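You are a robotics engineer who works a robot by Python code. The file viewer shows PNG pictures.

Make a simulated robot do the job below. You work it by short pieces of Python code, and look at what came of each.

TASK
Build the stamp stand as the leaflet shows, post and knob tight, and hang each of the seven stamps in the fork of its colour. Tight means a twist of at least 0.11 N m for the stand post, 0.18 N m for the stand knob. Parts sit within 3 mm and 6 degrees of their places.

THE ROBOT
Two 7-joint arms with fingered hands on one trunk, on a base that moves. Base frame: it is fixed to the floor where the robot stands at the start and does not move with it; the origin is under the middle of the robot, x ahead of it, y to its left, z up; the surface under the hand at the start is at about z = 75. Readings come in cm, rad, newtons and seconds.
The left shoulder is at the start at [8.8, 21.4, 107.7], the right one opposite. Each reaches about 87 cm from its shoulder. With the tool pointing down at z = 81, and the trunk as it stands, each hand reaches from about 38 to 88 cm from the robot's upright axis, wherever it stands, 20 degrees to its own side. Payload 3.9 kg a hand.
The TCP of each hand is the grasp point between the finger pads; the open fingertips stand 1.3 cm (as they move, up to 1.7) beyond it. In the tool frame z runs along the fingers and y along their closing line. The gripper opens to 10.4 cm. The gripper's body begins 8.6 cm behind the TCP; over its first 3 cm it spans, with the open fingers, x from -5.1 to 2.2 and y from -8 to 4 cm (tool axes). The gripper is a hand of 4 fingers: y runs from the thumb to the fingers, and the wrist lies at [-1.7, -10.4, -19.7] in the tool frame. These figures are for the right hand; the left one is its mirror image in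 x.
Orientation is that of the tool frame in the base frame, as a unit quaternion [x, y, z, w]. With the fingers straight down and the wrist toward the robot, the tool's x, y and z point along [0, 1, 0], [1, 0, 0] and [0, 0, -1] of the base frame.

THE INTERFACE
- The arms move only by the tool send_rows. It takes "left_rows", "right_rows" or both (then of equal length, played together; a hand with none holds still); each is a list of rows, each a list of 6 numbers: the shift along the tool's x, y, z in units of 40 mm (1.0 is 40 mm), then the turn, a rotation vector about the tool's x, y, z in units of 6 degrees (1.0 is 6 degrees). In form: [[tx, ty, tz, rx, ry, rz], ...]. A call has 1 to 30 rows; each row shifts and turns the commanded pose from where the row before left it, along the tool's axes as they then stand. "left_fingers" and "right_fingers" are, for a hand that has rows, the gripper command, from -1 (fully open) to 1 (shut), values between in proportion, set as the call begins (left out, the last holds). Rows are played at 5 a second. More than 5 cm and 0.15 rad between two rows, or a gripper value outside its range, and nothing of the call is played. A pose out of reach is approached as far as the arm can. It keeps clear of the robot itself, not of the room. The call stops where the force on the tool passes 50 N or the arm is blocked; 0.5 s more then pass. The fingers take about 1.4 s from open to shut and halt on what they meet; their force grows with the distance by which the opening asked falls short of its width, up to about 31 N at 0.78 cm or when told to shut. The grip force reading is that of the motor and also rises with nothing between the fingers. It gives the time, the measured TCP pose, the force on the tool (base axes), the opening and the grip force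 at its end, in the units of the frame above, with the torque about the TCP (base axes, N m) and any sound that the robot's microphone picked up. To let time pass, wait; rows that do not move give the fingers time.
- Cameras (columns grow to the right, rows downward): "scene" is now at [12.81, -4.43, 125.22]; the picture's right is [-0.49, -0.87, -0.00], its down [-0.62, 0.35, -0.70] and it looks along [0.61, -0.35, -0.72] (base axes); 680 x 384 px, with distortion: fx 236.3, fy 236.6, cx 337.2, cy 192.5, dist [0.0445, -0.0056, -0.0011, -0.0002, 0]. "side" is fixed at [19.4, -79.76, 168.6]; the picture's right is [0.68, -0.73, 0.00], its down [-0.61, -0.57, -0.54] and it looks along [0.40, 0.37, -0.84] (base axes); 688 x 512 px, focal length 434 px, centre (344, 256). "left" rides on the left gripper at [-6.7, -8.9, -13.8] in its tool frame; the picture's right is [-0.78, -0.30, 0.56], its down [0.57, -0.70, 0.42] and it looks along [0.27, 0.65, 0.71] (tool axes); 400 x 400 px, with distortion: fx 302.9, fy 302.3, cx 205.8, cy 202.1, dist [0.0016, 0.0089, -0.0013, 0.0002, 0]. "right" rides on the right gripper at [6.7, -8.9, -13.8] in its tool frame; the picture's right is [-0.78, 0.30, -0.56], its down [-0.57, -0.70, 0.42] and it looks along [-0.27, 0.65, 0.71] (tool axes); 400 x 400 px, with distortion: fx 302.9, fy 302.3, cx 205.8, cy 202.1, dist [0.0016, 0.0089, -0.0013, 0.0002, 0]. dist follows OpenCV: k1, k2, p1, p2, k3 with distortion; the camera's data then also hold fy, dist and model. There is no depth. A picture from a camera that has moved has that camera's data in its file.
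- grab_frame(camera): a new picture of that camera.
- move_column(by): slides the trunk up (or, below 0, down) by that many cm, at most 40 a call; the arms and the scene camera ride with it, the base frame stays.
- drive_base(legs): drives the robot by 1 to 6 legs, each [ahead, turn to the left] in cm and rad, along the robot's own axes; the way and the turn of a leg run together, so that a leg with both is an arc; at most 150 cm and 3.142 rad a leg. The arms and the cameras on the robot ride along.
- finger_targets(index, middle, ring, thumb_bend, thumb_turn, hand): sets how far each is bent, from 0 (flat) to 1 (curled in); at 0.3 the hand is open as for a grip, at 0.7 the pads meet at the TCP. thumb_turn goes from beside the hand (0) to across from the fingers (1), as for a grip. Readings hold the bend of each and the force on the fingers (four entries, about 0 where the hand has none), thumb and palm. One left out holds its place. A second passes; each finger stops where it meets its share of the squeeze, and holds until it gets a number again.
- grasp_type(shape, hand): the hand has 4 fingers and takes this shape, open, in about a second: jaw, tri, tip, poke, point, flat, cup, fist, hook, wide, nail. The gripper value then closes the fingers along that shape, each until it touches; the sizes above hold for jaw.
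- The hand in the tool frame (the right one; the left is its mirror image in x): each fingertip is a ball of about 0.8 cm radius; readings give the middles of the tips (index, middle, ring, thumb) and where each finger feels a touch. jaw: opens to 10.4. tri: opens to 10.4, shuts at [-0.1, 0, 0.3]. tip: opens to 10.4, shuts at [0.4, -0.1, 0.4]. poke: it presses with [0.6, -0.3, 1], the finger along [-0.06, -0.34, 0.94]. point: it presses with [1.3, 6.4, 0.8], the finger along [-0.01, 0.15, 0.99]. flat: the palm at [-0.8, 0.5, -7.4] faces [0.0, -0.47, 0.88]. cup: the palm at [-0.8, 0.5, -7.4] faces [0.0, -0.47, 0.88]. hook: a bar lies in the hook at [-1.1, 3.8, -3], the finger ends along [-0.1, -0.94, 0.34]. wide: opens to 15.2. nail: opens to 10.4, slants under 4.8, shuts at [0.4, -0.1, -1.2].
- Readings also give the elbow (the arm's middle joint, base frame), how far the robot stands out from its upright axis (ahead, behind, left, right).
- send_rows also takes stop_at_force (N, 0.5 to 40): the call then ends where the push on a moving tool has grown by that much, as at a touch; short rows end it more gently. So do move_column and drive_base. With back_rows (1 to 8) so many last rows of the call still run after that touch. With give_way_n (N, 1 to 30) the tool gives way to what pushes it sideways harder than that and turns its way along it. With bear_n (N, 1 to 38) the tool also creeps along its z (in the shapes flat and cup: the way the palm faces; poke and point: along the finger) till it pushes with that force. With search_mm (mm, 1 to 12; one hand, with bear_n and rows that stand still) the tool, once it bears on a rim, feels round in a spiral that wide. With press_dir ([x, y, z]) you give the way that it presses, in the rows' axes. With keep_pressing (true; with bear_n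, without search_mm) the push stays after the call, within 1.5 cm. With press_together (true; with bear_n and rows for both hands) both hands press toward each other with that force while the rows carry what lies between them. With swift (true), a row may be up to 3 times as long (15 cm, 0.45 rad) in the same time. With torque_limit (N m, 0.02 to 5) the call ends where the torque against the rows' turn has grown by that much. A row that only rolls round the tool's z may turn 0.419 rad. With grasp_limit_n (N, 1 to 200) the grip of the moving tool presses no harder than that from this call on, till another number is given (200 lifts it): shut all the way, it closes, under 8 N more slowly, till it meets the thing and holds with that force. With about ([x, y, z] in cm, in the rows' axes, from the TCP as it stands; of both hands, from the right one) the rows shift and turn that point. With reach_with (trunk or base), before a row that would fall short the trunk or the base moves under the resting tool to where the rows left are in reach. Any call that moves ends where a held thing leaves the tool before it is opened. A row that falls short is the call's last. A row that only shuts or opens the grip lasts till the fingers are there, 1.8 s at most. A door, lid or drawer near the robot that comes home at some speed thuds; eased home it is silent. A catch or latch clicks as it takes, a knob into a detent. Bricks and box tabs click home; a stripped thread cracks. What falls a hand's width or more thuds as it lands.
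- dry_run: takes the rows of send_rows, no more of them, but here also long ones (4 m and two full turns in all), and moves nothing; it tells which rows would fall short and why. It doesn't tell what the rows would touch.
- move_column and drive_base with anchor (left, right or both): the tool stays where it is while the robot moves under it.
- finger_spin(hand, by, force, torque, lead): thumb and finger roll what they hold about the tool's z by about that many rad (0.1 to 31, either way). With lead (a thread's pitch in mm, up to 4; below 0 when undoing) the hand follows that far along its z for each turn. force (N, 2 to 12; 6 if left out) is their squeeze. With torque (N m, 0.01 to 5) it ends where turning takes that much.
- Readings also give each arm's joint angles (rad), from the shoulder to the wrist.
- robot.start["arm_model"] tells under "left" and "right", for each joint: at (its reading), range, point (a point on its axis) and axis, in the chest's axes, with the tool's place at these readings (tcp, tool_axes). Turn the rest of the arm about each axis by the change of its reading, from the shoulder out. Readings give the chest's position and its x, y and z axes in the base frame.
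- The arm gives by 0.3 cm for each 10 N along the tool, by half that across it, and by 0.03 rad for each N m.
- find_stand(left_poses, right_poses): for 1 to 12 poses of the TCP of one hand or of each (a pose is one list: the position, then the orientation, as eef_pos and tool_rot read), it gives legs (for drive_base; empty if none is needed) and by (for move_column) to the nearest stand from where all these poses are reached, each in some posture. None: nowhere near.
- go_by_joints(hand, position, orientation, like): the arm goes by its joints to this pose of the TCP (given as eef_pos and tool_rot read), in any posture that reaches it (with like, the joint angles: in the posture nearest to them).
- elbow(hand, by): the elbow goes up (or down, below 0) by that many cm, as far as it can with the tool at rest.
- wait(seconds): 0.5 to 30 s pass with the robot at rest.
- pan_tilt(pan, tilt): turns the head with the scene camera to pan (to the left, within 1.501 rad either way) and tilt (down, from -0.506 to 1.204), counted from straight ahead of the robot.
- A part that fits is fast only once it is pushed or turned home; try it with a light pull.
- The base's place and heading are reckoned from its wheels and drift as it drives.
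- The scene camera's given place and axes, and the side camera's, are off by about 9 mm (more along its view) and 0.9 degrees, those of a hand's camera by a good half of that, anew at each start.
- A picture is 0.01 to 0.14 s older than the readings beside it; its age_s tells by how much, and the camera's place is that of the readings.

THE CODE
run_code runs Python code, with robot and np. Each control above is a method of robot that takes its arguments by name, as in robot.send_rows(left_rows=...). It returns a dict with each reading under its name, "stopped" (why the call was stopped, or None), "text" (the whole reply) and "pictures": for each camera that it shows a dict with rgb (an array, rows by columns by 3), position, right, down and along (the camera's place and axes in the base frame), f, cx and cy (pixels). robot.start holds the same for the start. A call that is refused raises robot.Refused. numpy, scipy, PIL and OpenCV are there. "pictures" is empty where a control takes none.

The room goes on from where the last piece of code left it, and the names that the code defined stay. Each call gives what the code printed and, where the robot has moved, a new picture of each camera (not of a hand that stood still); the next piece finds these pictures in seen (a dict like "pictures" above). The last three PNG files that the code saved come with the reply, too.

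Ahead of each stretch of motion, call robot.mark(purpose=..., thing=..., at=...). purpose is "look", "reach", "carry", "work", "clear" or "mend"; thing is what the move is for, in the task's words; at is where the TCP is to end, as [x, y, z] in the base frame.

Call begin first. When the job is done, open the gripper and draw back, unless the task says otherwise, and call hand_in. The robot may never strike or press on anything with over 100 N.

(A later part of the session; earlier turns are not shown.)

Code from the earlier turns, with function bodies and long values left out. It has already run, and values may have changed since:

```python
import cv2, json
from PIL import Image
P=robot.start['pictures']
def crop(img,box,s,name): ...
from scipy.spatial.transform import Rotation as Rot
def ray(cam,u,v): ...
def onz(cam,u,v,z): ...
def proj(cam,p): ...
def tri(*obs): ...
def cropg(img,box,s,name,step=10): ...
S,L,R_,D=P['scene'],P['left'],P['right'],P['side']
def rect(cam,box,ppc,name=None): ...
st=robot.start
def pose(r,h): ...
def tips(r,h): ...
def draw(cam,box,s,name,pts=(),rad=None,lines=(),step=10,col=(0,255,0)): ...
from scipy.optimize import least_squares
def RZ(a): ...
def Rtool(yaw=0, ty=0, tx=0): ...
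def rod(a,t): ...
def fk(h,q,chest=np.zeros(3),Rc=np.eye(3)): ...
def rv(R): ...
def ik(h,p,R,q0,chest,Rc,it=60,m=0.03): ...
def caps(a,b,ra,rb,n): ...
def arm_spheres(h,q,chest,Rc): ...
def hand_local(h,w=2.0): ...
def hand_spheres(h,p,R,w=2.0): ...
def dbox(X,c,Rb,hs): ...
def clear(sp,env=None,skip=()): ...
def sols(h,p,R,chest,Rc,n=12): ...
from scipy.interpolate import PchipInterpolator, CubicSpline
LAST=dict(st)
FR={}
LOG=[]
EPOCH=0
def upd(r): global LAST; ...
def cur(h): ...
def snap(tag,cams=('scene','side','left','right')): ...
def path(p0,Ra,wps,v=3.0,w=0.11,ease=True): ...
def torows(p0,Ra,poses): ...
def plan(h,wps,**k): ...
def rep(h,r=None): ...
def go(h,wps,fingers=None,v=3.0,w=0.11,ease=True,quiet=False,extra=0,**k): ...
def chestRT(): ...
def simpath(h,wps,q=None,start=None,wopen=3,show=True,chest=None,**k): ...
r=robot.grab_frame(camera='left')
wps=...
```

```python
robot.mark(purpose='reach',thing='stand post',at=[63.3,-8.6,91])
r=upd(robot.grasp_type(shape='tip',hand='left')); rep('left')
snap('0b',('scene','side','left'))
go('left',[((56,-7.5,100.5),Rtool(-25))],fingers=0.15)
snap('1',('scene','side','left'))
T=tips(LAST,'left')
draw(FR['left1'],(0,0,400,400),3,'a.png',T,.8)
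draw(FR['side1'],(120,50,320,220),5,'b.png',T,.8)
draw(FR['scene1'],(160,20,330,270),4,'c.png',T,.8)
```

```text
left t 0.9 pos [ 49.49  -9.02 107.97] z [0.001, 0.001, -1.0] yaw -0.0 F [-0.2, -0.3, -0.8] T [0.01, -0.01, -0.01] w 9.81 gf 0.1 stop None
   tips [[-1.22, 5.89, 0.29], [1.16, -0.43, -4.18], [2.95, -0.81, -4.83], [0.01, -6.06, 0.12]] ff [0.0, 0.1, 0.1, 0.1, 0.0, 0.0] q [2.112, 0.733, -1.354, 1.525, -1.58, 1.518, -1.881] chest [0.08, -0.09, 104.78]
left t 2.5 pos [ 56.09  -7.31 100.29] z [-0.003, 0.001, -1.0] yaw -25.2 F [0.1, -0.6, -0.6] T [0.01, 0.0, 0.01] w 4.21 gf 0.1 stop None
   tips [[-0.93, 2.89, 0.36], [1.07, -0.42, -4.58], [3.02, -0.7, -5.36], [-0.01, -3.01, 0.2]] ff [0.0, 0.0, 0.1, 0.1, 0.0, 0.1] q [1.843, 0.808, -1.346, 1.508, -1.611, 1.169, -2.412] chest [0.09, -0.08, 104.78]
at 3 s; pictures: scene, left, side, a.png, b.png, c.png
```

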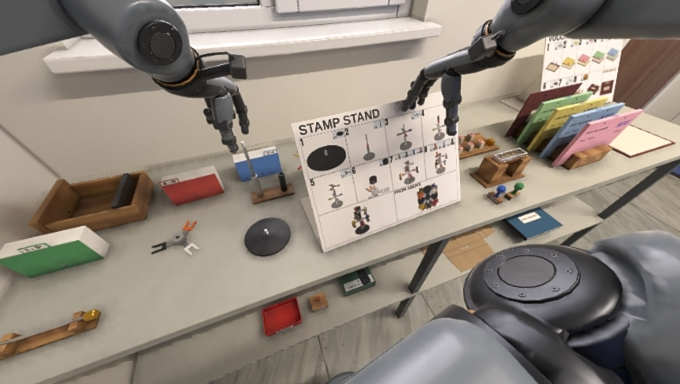

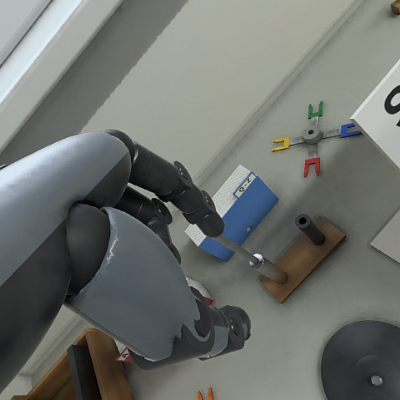

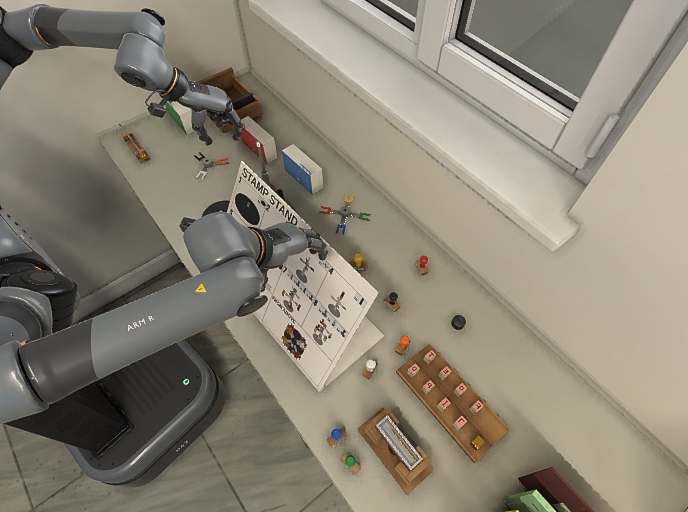

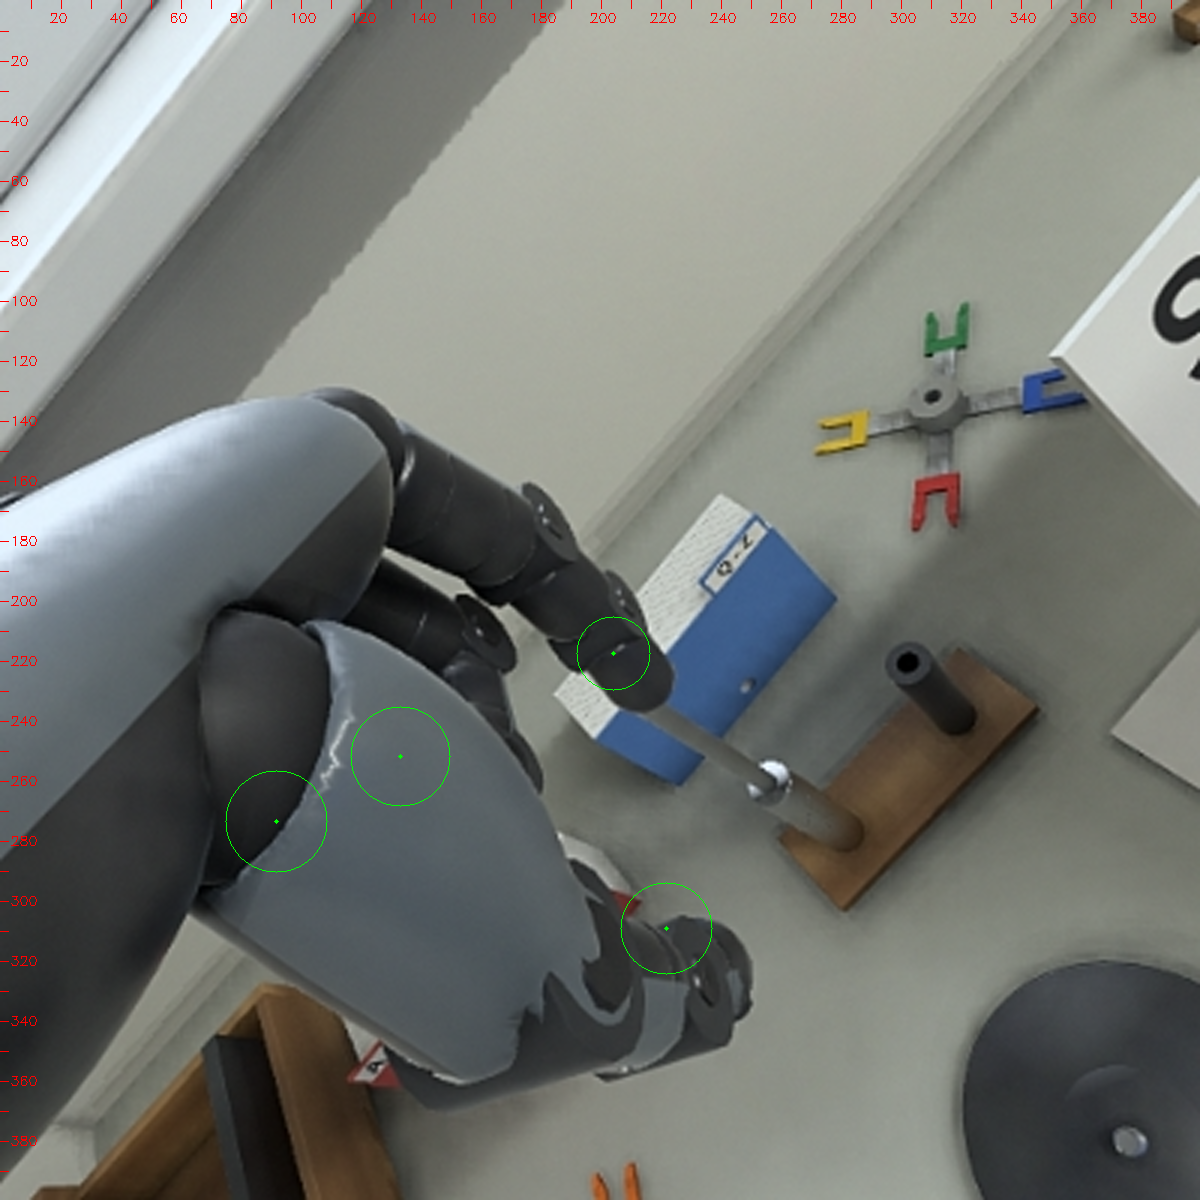

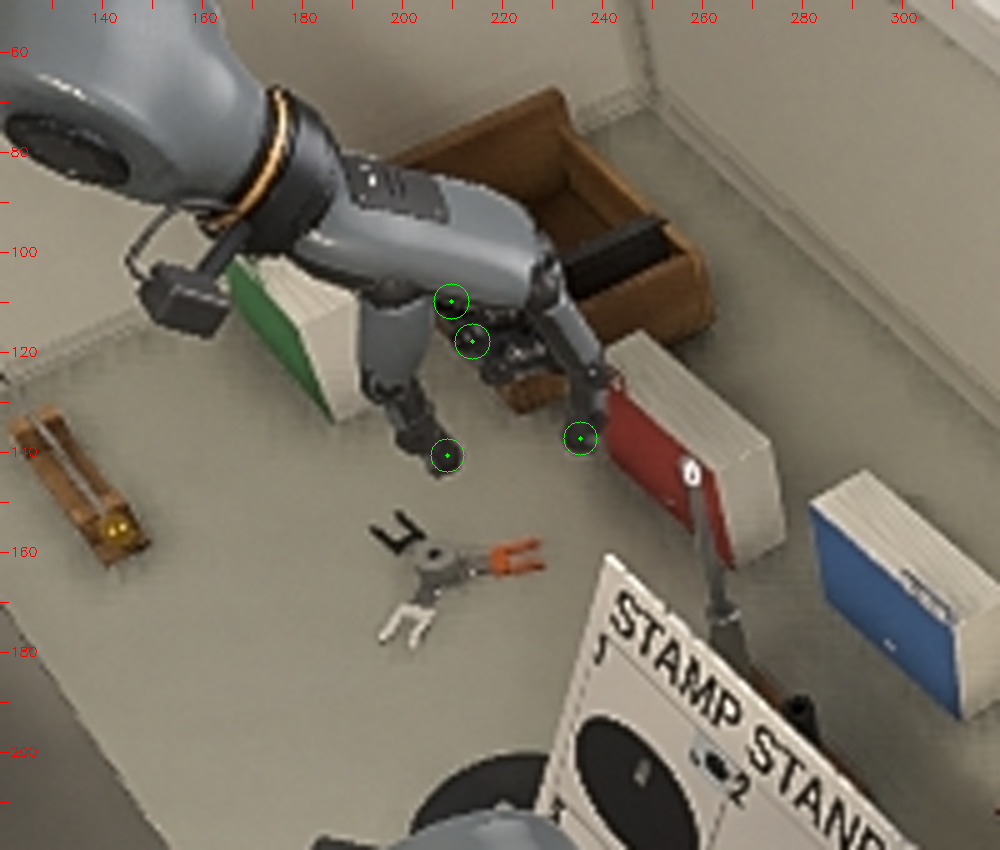

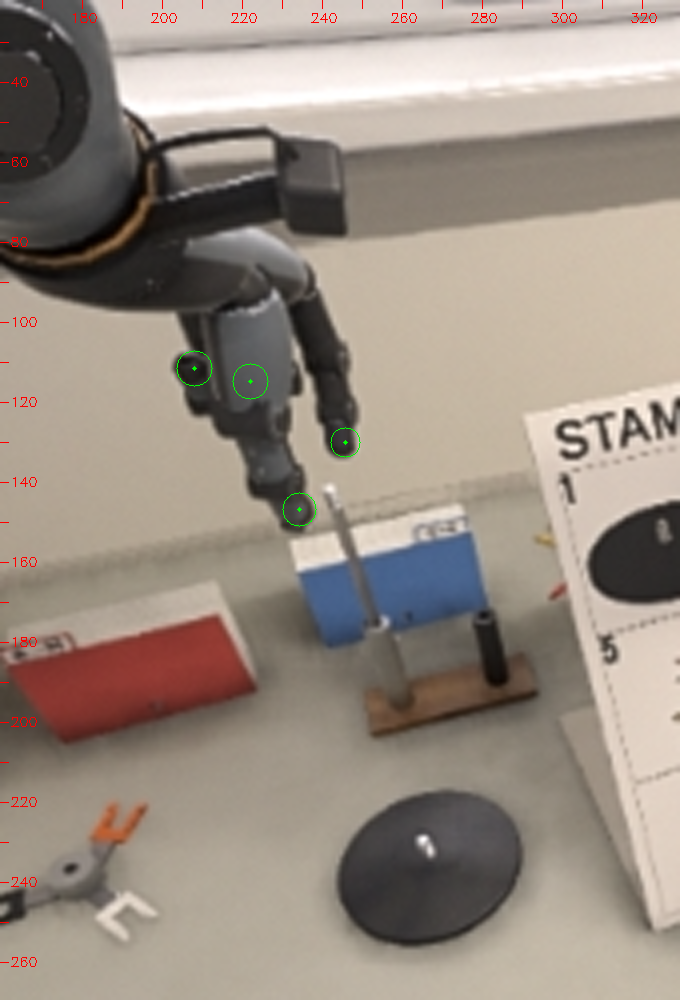

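```python
def sheet(items,name,h=12,s=10,cols=6):
    tiles=[]
    for lab,f,u,v in items:
        im=FR[f]['rgb']; n=2*h*s
        M=np.array([[1/s,0,u-h+.5/s],[0,1/s,v-h+.5/s]])
        t=cv2.warpAffine(im,M,(n,n),flags=cv2.INTER_CUBIC|cv2.WARP_INVERSE_MAP,borderMode=cv2.BORDER_CONSTANT).copy()
        c=n//2
        for a,b in [((c-14,c),(c-4,c)),((c+4,c),(c+14,c)),((c,c-14),(c,c-4)),((c,c+4),(c,c+14))]: cv2.line(t,a,b,(255,0,255),1)
        cv2.putText(t,'%s %s'%(lab,f),(2,14),cv2.FONT_HERSHEY_SIMPLEX,.5,(255,255,0),1); cv2.putText(t,'%.1f %.1f'%(u,v),(2,n-5),cv2.FONT_HERSHEY_SIMPLEX,.45,(255,255,0),1)
        t[-1]=0;t[:,-1]=0; tiles.append(t)
    while len(tiles)%cols: tiles.append(np.zeros_like(tiles[0]))
    Image.fromarray(np.vstack([np.hstack(tiles[i:i+cols]) for i in range(0,len(tiles),cols)])).save(name)
it=[('spT','left0',320.5,213),('spT','left1',302.3,220.2),('spT','scene0',280,173),('spT','side0',279,190.5),('s4','left0',371.3,132.7),('s4','left1',310.3,131.8),
('s4','side0',344.3,209.3),('rk1','left0',282.3,264.7),('rk1','left1',281.3,302.5),('rk1','scene0',252.3,203),('rk2','left0',355.3,235),('rk2','left1',345.7,235.5),
('rk2','scene0',293.5,192),('TL','left0',336.8,183.3),('TL','left1',349.5,118.5),('TL','scene0',290.5,123),('TL','side0',241.3,160),('bb1','left0',316.5,183),
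('bb1','left1',278.3,198.7),('bb1','side0',311.5,193),('bb2','left0',292.5,145),('bb2','left1',239.7,164),('bb2','side0',321,166.5),('bb2','scene0',274,145.3)]
sheet(it,'a.png')
it2=[('bb3','left0',228.7,185),('bb3','left1',184,230.7),('bb3','side0',292,143.5),('bb3','scene0',231.5,154.5),('bh','left0',282.3,199),('bh','left1',249,227.8),
('bh','side0',297,178.5),('bh','scene0',261.7,173.5),('stud','left0',321,340.5),('stud','left1',376,380),('stud','scene0',265,229.7),('ft','left0',370.5,249.5),
('ft','left1',370.3,244.3),('ft','scene0',299,199),('ptop','left0',237.5,199.5),('ptop','scene0',241.5,142),('ptop','side0',257.5,143),('psh','left0',273,230),('psh','left1',255.7,259.7),('psh','scene0',253.5,175.5),('psh','side0',263.5,172.5),('s3','scene0',176.5,236.5),('s3','side0',205.7,160.3)]
sheet(it2,'b.png')
it3=[('i','left0',200.5,188.5),('m','left0',175,207.5),('i','left1',212,224.5),('t','left1',234,321),('i','scene1',245,130),('t','scene1',233,147.5),('i','side1',235.5,137),('t','side1',208.5,140.7),
('m','scene0',226.5,100),('r','scene0',211,101),('t','scene0',253,131),('t','side0',167,143.5),('Ri','scene0',404.5,107),('Rm','scene0',412.5,106),('Rr','scene0',421.5,101.5),('Rt','scene0',451,131),('Ri','right0',213.5,181.5),('Rm','right0',237.5,199.5),('Rt','right0',160,371)]
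sheet(it3,'c.png',h=20,s=6)
```

```text
at 3 s; pictures: a.png, b.png, c.png
```

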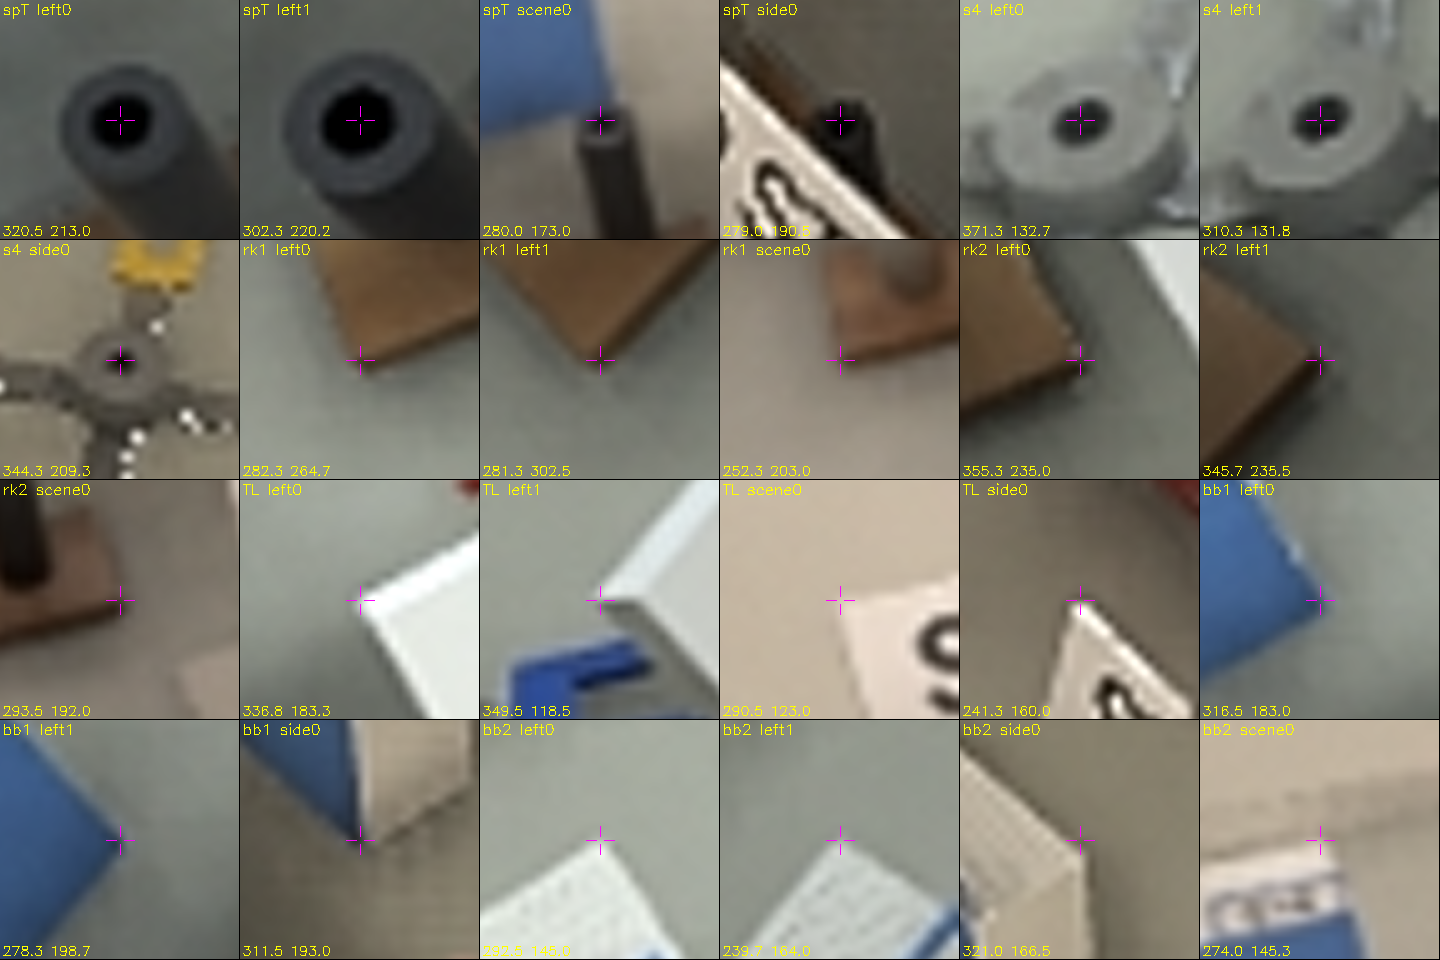

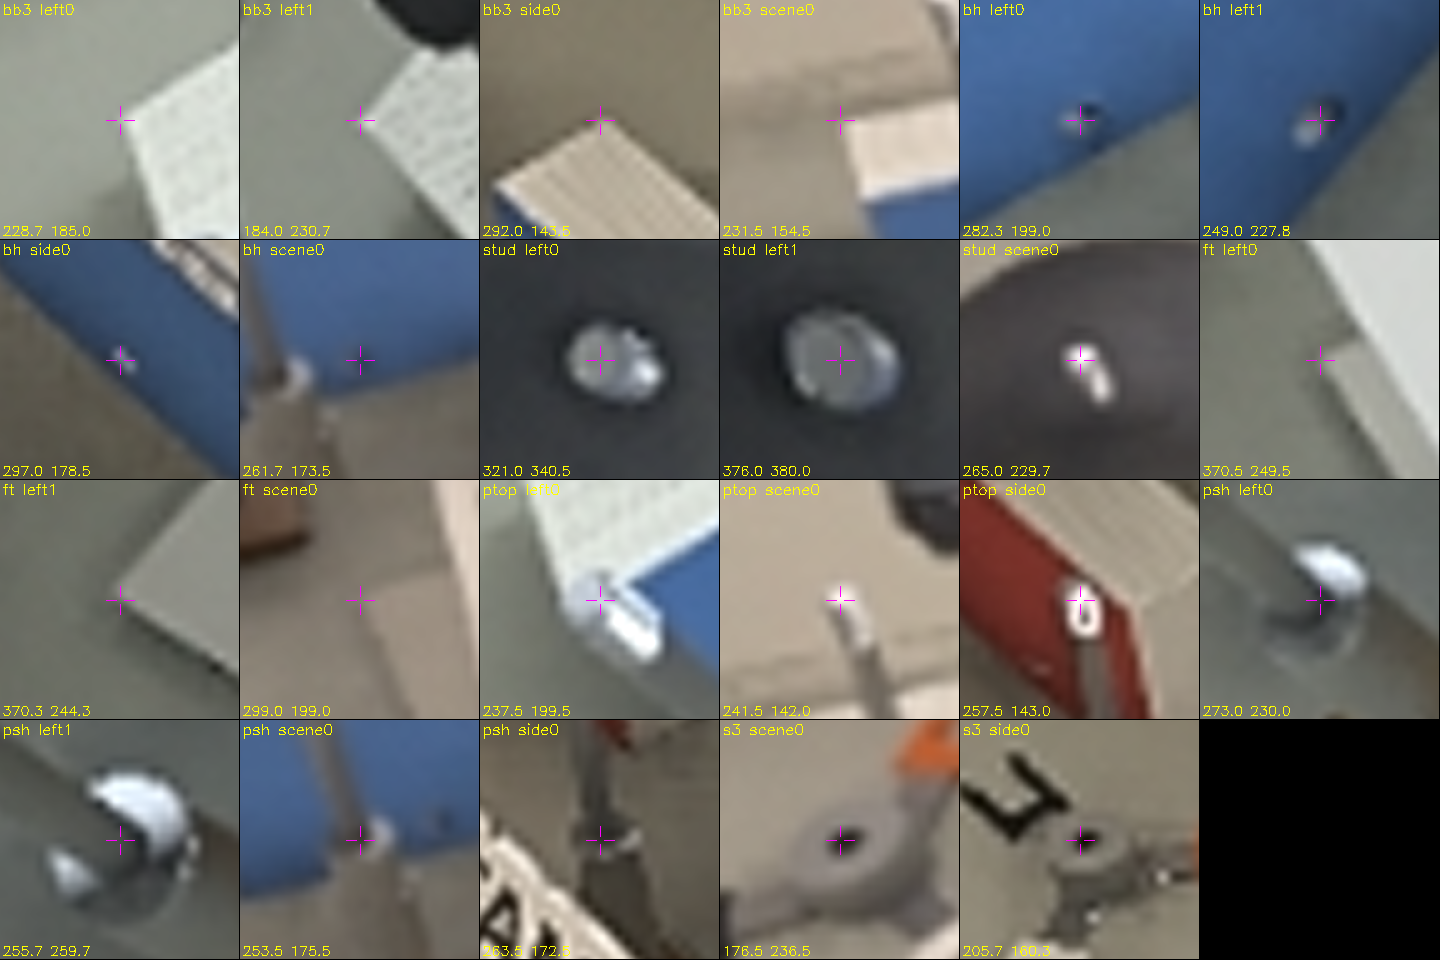

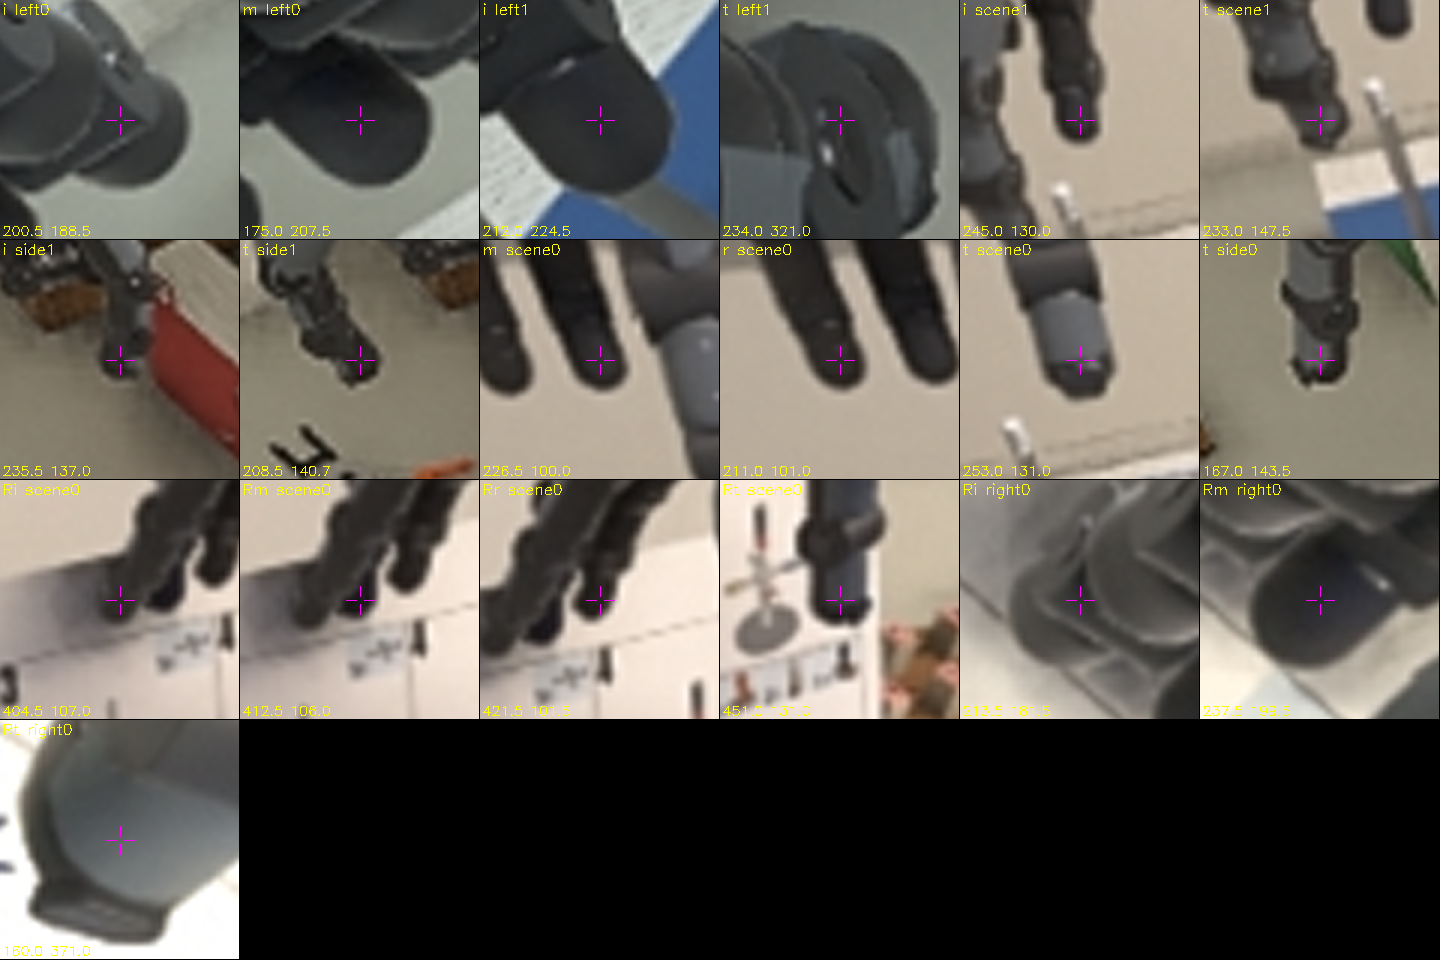

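```python
OBS=[]; TOBS=[]; ZPRI={}
fix={('rk1','left0'):(282.6,265.3),('rk1','left1'):(281.5,302.6),('bb2','scene0'):(274.6,145.6),('stud','left0'):(320.6,340.0),('stud','left1'):(375.0,379.3),('psh','left0'):(272.5,230.2),('psh','left1'):(256.0,260.2),('ptop','left0'):(236.8,199.3),('ptop','side0'):(257.5,142.5),('spT','scene0'):(280,173.4),('bh','left1'):(248.8,228.1),('s3','side0'):(206,160.2)}
for n,f,u,v in it+it2:
    if (n,f) in [('bh','scene0'),('bb1','side0'),('bh','side0')]: continue
    u,v=fix.get((n,f),(u,v)); OBS.append((n,f,u,v,.4))
OBS+=[('BR','scene0',460.5,200,.8),('BR','side0',319,391,.8),('blueS','scene0',500.5,188.3,.4),('blueS','side0',336,434,.4),('greenS','scene0',518.5,185.5,.4),('greenS','side0',350,460.5,.4)]
ti={'i':0,'m':1,'r':2,'t':3}
for n,f,u,v in it3:
    h='right' if n[0]=='R' else 'left'
    if n=='Rt' and f=='right0': continue
    sg=(2.0 if n=='t' else 1.0) if f[:4] in('left','righ') else .6
    TOBS.append((tips(FR[f]['rd'],h)[ti[n[-1]]],f,u,v,sg))
CAL={c:np.zeros(6) for c in ('scene','side','left','right')}; EP={0:np.zeros(3)}; LM={}; FD={}
def camc(f,cal=None,ep=None,fd=None,frame_epoch=None):
    c=FR[f] if isinstance(f,str) else f
    d=(cal or CAL)[c['name']]
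    A=np.c_[c['right'],c['down'],c['along']]; U,_,Vt=np.linalg.svd(A); A=U@Vt
    x=fd if fd is not None else (FD.get(f) if isinstance(f,str) else None)
    if x is not None: d=d+x
    p=np.array(c['position'])+A@d[:3]; A=A@Rot.from_rotvec(d[3:]).as_matrix()
    # express in the odometry frame of the present epoch
    ep=ep or EP
    def T(e): return RZ(np.degrees(ep[e][2])),np.array([ep[e][0],ep[e][1],0])
    src=0 if c['name']=='side' else c['epoch']
    if src!=EPOCH:
        Ra,ta=T(src);Rb,tb=T(EPOCH); p=Rb.T@(Ra@p+ta-tb); A=Rb.T@Ra@A
    return dict(c,position=p,right=A[:,0],down=A[:,1],along=A[:,2])
def fproj(cam,X):
    q=(np.atleast_2d(X)-cam['position'])@np.c_[cam['right'],cam['down'],cam['along']]; x=q[:,0]/q[:,2];y=q[:,1]/q[:,2]
    if 'dist' in cam:
        k1,k2,p1,p2,_=cam['dist']; r2=x*x+y*y; g=1+k1*r2+k2*r2*r2
        x,y=x*g+2*p1*x*y+p2*(r2+2*x*x),y*g+p1*(r2+2*y*y)+2*p2*x*y
    return np.c_[cam['f']*x+cam['cx'],cam.get('fy',cam['f'])*y+cam['cy']]
def BA(show=1.2):
    names=sorted({o[0] for o in OBS}); cams=list(CAL); frs=sorted({o[1] for o in OBS}|{o[1] for o in TOBS}); hf=[f for f in frs if FR[f]['name'] in('left','right')]; eps=[e for e in EP if e>0]
    X0=[]
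    for n in names:
        ob=[(camc(f),u,v) for m,f,u,v,s in OBS if m==n]
        X0.append(tri(*ob)[0] if len(ob)>1 else onz(*ob[0],ZPRI[n][0]))
    x0=np.r_[np.concatenate([CAL[c] for c in cams]),np.concatenate([EP[e] for e in eps]+[[]]),np.zeros(6*len(hf)),np.concatenate(X0)]
    byf={f:[(names.index(o[0]),)+o[2:] for o in OBS if o[1]==f] for f in frs}; tby={f:[o for o in TOBS if o[1]==f] for f in frs}
    def unp(x):
        cal={c:x[6*i:6*i+6] for i,c in enumerate(cams)}; k=24; ep={0:np.zeros(3)}
        for e in eps: ep[e]=x[k:k+3];k+=3
        fd={f:x[k+6*i:k+6*i+6] for i,f in enumerate(hf)}; k+=6*len(hf)
        return cal,ep,fd,x[k:].reshape(-1,3)
    def res(x,lab=False):
        cal,ep,fd,X=unp(x); r=[];L_=[]
        for f in frs:
            c=camc(f,cal,ep,fd.get(f,np.zeros(6)))
            if byf[f]:
                a=np.array(byf[f]); e=fproj(c,X[a[:,0].astype(int)])-a[:,1:3]; r.append((e/a[:,3:4]).ravel()); L_+=[(names[int(i)],f,k) for i,k in zip(a[:,0],e)]
            if tby[f]:
                pts=np.array([o[0] for o in tby[f]]); e0=FR[f]['epoch']
                if e0!=EPOCH: pts=(pts@RZ(np.degrees(ep[e0][2])).T+np.r_[ep[e0][:2],0]-np.r_[ep[EPOCH][:2],0])@RZ(np.degrees(ep[EPOCH][2]))
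                c2=camc(f,cal,ep,np.zeros(6)); a=np.array([o[2:] for o in tby[f]]); e=fproj(c2,pts)-a[:,:2]; r.append((e/a[:,2:3]).ravel()); L_+=[('tip',f,k) for k in e]
        if lab: return L_
        for c in cams: r.append(cal[c]/(np.r_[.35,.35,.5,[.007]*3] if c in('left','right') else np.r_[.6,.6,.9,[.012]*3]))
        for f in hf: r.append(fd[f]/np.r_[[.04]*3,[.0018]*3])
        for e in eps: r.append(ep[e]/np.array([2,2,.05]))
        r.append(np.array([(X[names.index(n)][2]-z)/s for n,(z,s) in ZPRI.items() if n in names]))
        return np.concatenate(r)
    s=least_squares(res,x0,loss='soft_l1',f_scale=2,x_scale='jac',max_nfev=25)
    cal,ep,fd,X=unp(s.x); CAL.update(cal);EP.update(ep);FD.update(fd);LM.update({n:X[i] for i,n in enumerate(names)})
    cov=np.sqrt(np.diag(np.linalg.inv(s.jac.T@s.jac)))
    for i,c in enumerate(cams): print(c,cal[c][:3],np.degrees(cal[c][3:]),'sd',cov[6*i:6*i+3],np.degrees(cov[6*i+3:6*i+6]))
    print('EP',{e:(v[:2],round(np.degrees(v[2]),2)) for e,v in EP.items()},'cost',s.cost)
    print([(a,b,np.round(e,1).tolist()) for a,b,e in res(s.x,True) if np.abs(e).max()>show])
    global SD; SD={n:cov[-3*len(names):].reshape(-1,3)[i] for i,n in enumerate(names)}
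BA()
for n in LM: print(n,LM[n],SD[n])
```

```text
scene [ 0.52 -0.01 -0.98] [-0.21  0.13 -0.01] sd [0.21 0.18 0.12] [0.22 0.2  0.13]
side [ 0.29 -0.02  0.9 ] [-0.07 -0.39  0.5 ] sd [0.49 0.34 0.47] [0.19 0.25 0.21]
left [-0.38 -0.52  0.31] [-0.17 -0.48  0.03] sd [0.08 0.09 0.14] [0.22 0.2  0.19]
right [0.33 0.18 0.  ] [-0.1   0.13  0.08] sd [0.15 0.15 0.45] [0.37 0.38 0.4 ]
EP {0: (array([0., 0.]), np.float64(0.0))} cost 27.332487963658547
[('tip', 'left0', [1.3, 0.7]), ('tip', 'left1', [-2.0, -0.8]), ('bb2', 'side0', [-0.2, 1.6])]
BR [ 34.33 -57.72  75.7 ] [0.22 0.31 0.39]
TL [ 53.62 -17.63 101.53] [0.09 0.06 0.09]
bb1 [ 71.68 -17.82  75.66] [0.44 0.14 0.64]
bb2 [ 75.54 -18.25  82.96] [0.23 0.11 0.23]
bb3 [76.74 -5.78 83.11] [0.24 0.14 0.24]
bh [ 72.59 -11.59  76.23] [0.54 0.12 0.76]
blueS [ 30.26 -66.71  79.29] [0.19 0.35 0.3 ]
ft [ 57.43 -17.91  75.64] [0.18 0.1  0.32]
greenS [ 28.62 -71.83  79.34] [0.2  0.38 0.3 ]
psh [63.97 -8.64 83.63] [0.17 0.09 0.22]
ptop [64.14 -8.61 93.87] [0.15 0.08 0.16]
rk1 [62.03 -5.9  76.05] [0.21 0.11 0.34]
rk2 [ 60.16 -17.45  76.17] [0.19 0.1  0.34]
s3 [58.97 12.56 77.38] [0.26 0.23 0.35]
s4 [ 73.04 -29.08  76.87] [0.23 0.13 0.25]
spT [ 62.82 -15.44  82.36] [0.16 0.08 0.21]
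stud [49.71 -6.1  78.33] [0.13 0.09 0.25]
at 3 s; pictures: none, as the robot has not moved
```

```python
PINCH={'left':np.array([-.37,-.05,.33]),'right':np.array([.37,-.05,.33])}
def tcp_for(h,pt,R,off=None): return np.array(pt,float)-R@(PINCH[h] if off is None else off)
R=Rtool(-25)
robot.mark(purpose='reach',thing='stand post',at=tcp_for('left',(64.05,-8.62,91.4),R).tolist())
go('left',[(tcp_for('left',(62.8,-8.4,97.2),R),R),(tcp_for('left',(64.05,-8.62,95),R),R)],v=2.2)
snap('2',('scene','side','left'))
c=camc('left2'); T=tips(LAST,'left')[[0,3]]
draw(c,(0,0,400,400),3,'a.png',list(T)+list(LM.values()),[.8,.8]+[.1]*len(LM))
it=[(n,'left2',*proj(c,LM[n])) for n in ['spT','s4','rk1','rk2','bb1','bb2','bh','ptop','psh','ft']]+[('i','left2',*proj(c,T[0]))]
sheet(it,'b.png')
```

```text
left t 4.3 pos [64.06 -8.27 95.42] z [-0.001, 0.002, -1.0] yaw -24.6 F [0.0, 1.0, -0.2] T [0.02, 0.0, 0.03] w 4.26 gf 0.0 stop None
   tips [[-0.93, 2.89, 0.36], [1.07, -0.42, -4.58], [3.02, -0.7, -5.36], [-0.01, -3.01, 0.2]] ff [0.1, 0.1, 0.0, 0.1, 0.0, 0.0] q [1.751, 0.632, -1.382, 1.183, -1.637, 1.061, -2.585] chest [0.09, -0.09, 104.78]
at 4 s; pictures: scene, left, side, a.png, b.png
```

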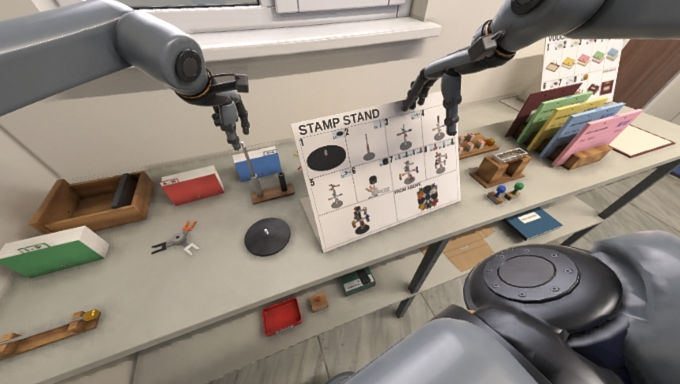

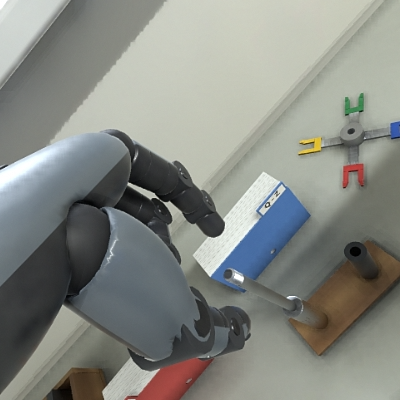

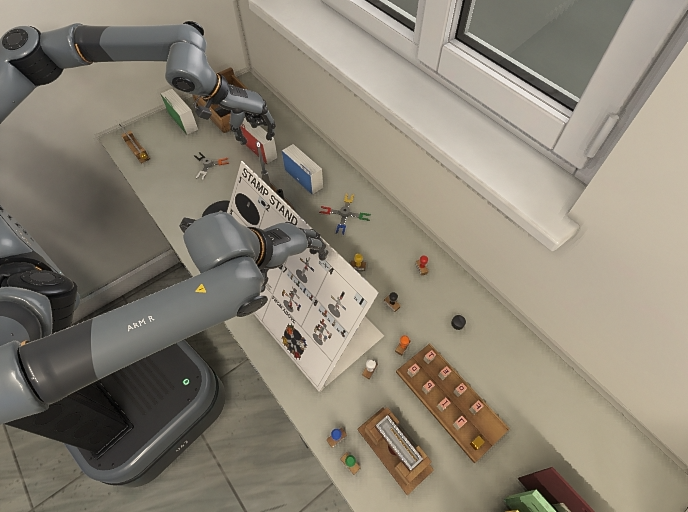

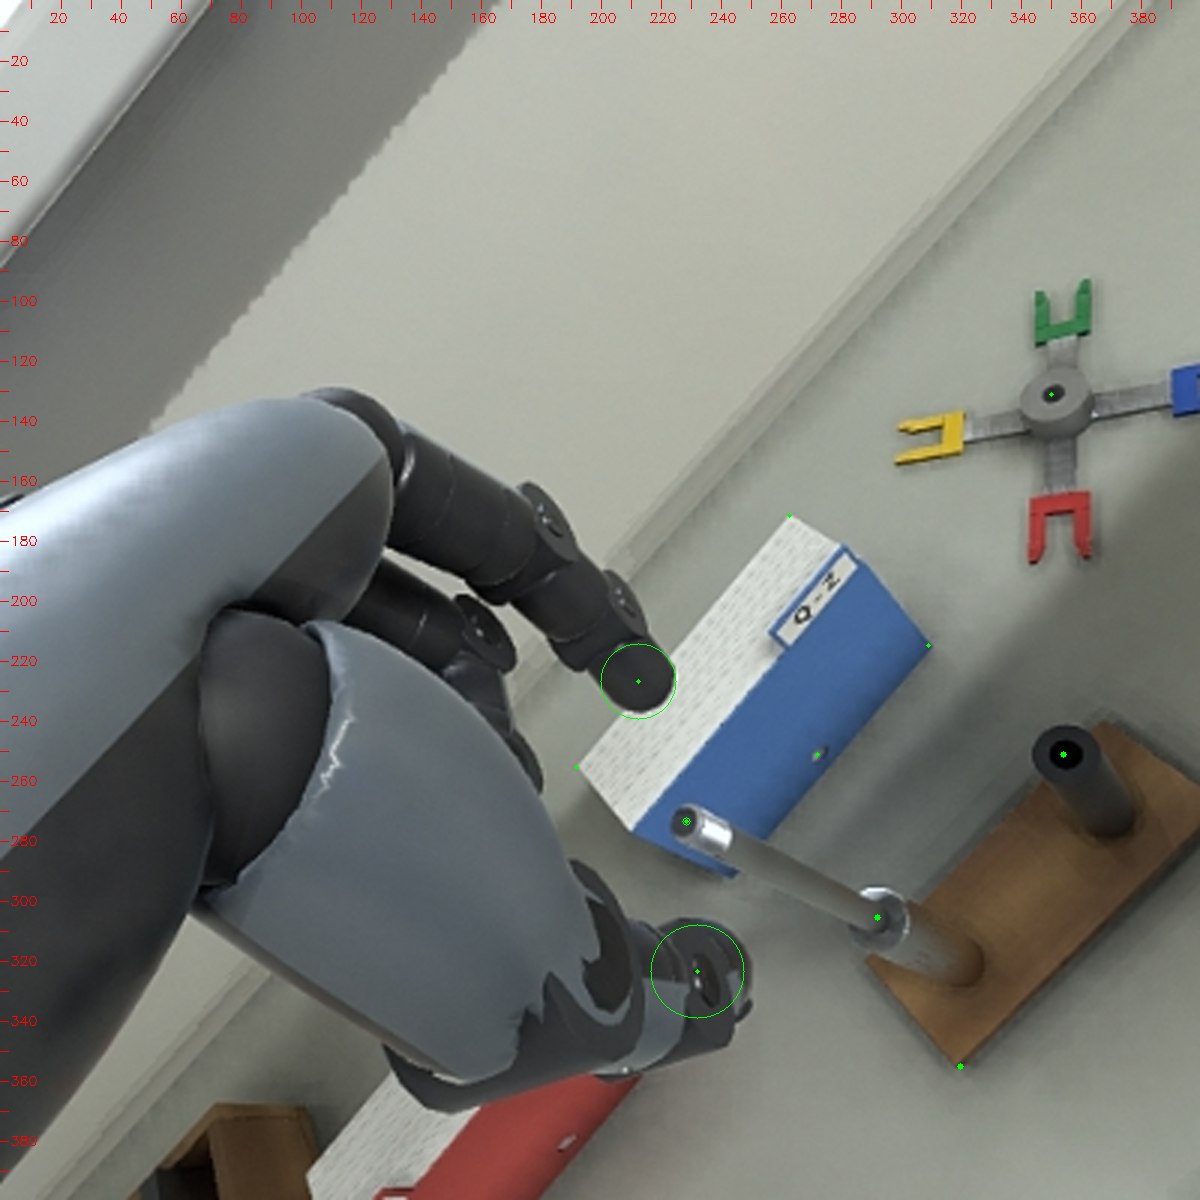

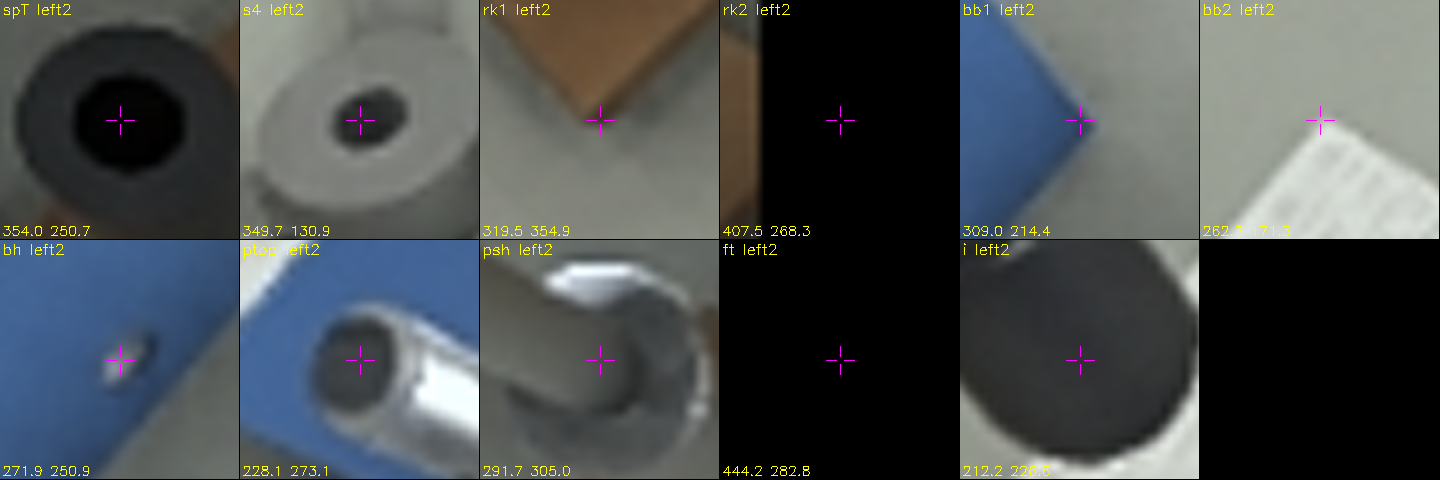

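```python
for n,u,v in [('spT',354.9,251.0),('s4',350.6,130.8),('rk1',319.0,355.5),('bb1',310.3,214.6),('bb2',263.2,171.1),('bh',272.5,250.7),('ptop',227.4,273.7),('psh',292.3,305.6),('bb3',191.7,254.8)]: OBS.append((n,'left2',u,v,.4))
BA()
for n in ['ptop','psh','spT','stud','s4','rk1']: print(n,LM[n],SD[n])
R=Rtool(-25); pp=(LM['ptop']*.75+LM['psh']*.25); pp[2]=91.4
go('left',[(tcp_for('left',pp,R),R)],v=1.5,fingers=0.45)
print('want',tcp_for('left',pp,R))
```

```text
scene [ 0.54  0.02 -0.97] [-0.18  0.11  0.  ] sd [0.19 0.17 0.11] [0.2  0.18 0.12]
side [ 0.27 -0.    1.08] [-0.04 -0.43  0.54] sd [0.48 0.34 0.43] [0.18 0.24 0.2 ]
left [-0.36 -0.53  0.35] [-0.21 -0.52  0.02] sd [0.07 0.08 0.13] [0.2  0.18 0.18]
right [0.33 0.18 0.  ] [-0.1   0.13  0.08] sd [0.15 0.15 0.45] [0.37 0.38 0.4 ]
EP {0: (array([0., 0.]), np.float64(0.0))} cost 30.522730049623934
[('tip', 'left0', [1.2, 0.7]), ('tip', 'left1', [-2.1, -0.4]), ('bb2', 'side0', [-0.3, 1.5])]
ptop [64.15 -8.57 93.87] [0.12 0.06 0.15]
psh [63.89 -8.64 83.73] [0.13 0.07 0.19]
spT [ 62.77 -15.43  82.45] [0.13 0.07 0.17]
stud [49.72 -6.1  78.34] [0.12 0.08 0.24]
s4 [ 72.97 -29.03  76.94] [0.19 0.11 0.21]
rk1 [62.06 -5.87 76.03] [0.15 0.09 0.25]
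left t 5.7 pos [64.42 -8.36 91.76] z [0.001, 0.003, -1.0] yaw -25.2 F [0.3, 0.7, -1.0] T [0.04, 0.0, -0.02] w 2.6 gf 0.0 stop None
   tips [[-0.9, 2.15, 0.37], [1.15, -0.33, -4.45], [3.04, -0.7, -5.26], [-0.01, -2.31, 0.36]] ff [0.1, 0.1, 0.0, 0.0, 0.1, 0.0] q [1.702, 0.62, -1.408, 1.197, -1.674, 1.004, -2.567] chest [0.09, -0.09, 104.78]
want [64.29 -8.27 91.73]
at 6 s; pictures: scene, left, side
```

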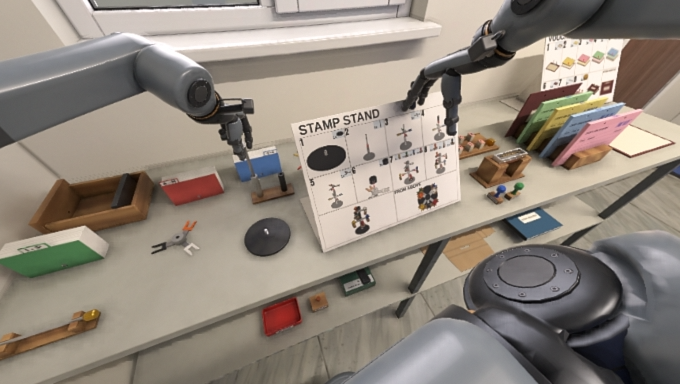

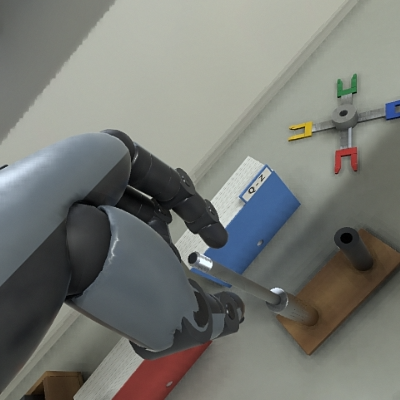

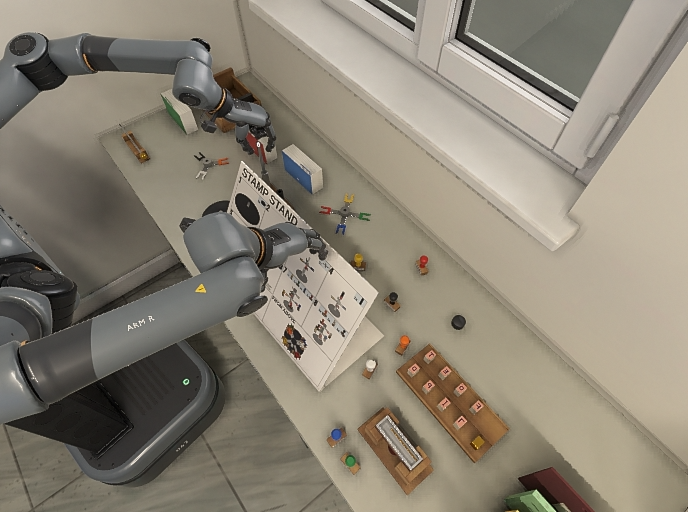

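```python
def grip(h,val,lim=None,n=1,**k):
    kw={h+'_rows':[[0.]*6]*n,h+'_fingers':val}
    if lim is not None: kw['grasp_limit_n']=lim
    r=upd(robot.send_rows(**kw,**k)); rep(h); return r
snap('3',('left',))
print(clear(arm_spheres('left',np.array(LAST['left_joint angles']),*chestRT())),LAST['left_elbow'])
r=grip('left',1,12); print(r['text'])
snap('4',('left','scene','side'))
T=tips(LAST,'left')[[0,3]]
draw(camc('left4'),(150,180,400,400),5,'a.png',list(T)+[LM['ptop'],LM['psh']],[.8,.8,.35,.65])
```

```text
(np.float64(11.652164786592056), 'leaf') [37.36, 26.37, 113.12]
left t 8.1 pos [64.41 -8.33 91.81] z [0.001, 0.003, -1.0] yaw -25.1 F [0.3, 0.7, 0.2] T [0.0, -0.02, -0.03] w 0.11 gf 11.8 stop None
   tips [[-0.71, 0.63, 0.43], [1.12, -0.28, -5.63], [3.0, -0.64, -6.32], [0.17, -1.02, 0.25]] ff [11.2, 0.0, 0.0, 0.0, 11.3, 0.0] q [1.703, 0.621, -1.408, 1.199, -1.674, 1.005, -2.566] chest [0.11, -0.09, 104.78]
time: 8.1
left_eef_pos: [64.41, -8.33, 91.81]
left_tool_rot: [0.844, 0.537, 0.001, -0.001]
left_ft_force: [0.3, 0.7, 0.2]
left_mean force: [0.06, -0.21, 0.22]
left_wrist_torque: [0.0, -0.02, -0.03]
left_grip_width: 0.11
left_grip_force: 11.8
left_shape: tip
left_bend: [0.7, 1.0, 1.0, 0.68, 1.0]
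left_finger forces: [11.2, 0.0, 0.0, 0.0, 11.3, 0.0]
left_fingertips: [[-0.71, 0.63, 0.43], [1.12, -0.28, -5.63], [3.0, -0.64, -6.32], [0.17, -1.02, 0.25]]
left_touch: [[-0.33, 0.29, 0.44], -, -, [-0.12, -0.39, 0.28]]
left_joint angles: [1.703, 0.621, -1.408, 1.199, -1.674, 1.005, -2.566]
left_elbow: [37.36, 26.37, 113.12]
right_eef_pos: [42.12, -43.53, 101.36]
right_tool_rot: [0.707, 0.708, 0.0, -0.001]
right_ft_force: [0.2, 1.2, 1.0]
right_mean force: [0.16, 0.03, -0.01]
right_wrist_torque: [-0.02, 0.01, 0.01]
right_grip_width: 10.35
right_grip_force: 0.1
right_shape: jaw
right_bend: [0.3, 0.3, 0.3, 0.3, 0.98]
right_finger forces: [0.1, 0.1, 0.0, 0.0, 0.1, 0.0]
right_fingertips: [[1.17, 5.88, 0.22], [-1.11, 5.96, 0.43], [-3.47, 5.9, 0.03], [0.03, -5.96, 0.07]]
right_joint angles: [0.822, 2.559, -1.011, 2.014, -0.689, 0.766, 2.822]
right_elbow: [-2.37, -41.07, 124.33]
left joints allow a turn about the tool's z of: [0.175, -1.571]
trunk travel left (down, up): [-50.0, 44.0]
robot x, y, heading: [-0.35, -0.17, 0.001]
stands out: [69.6, 23.5, 33.6, 55.9]
chest position: [0.11, -0.09, 104.78]
chest axes: [[1.0, 0.0, -0.0004], [0.0, 1.0, 0.0002], [0.0004, -0.0002, 1.0]]
head pan, tilt: [-0.517, 0.798]
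at 8 s; pictures: scene, left, side, a.png
```

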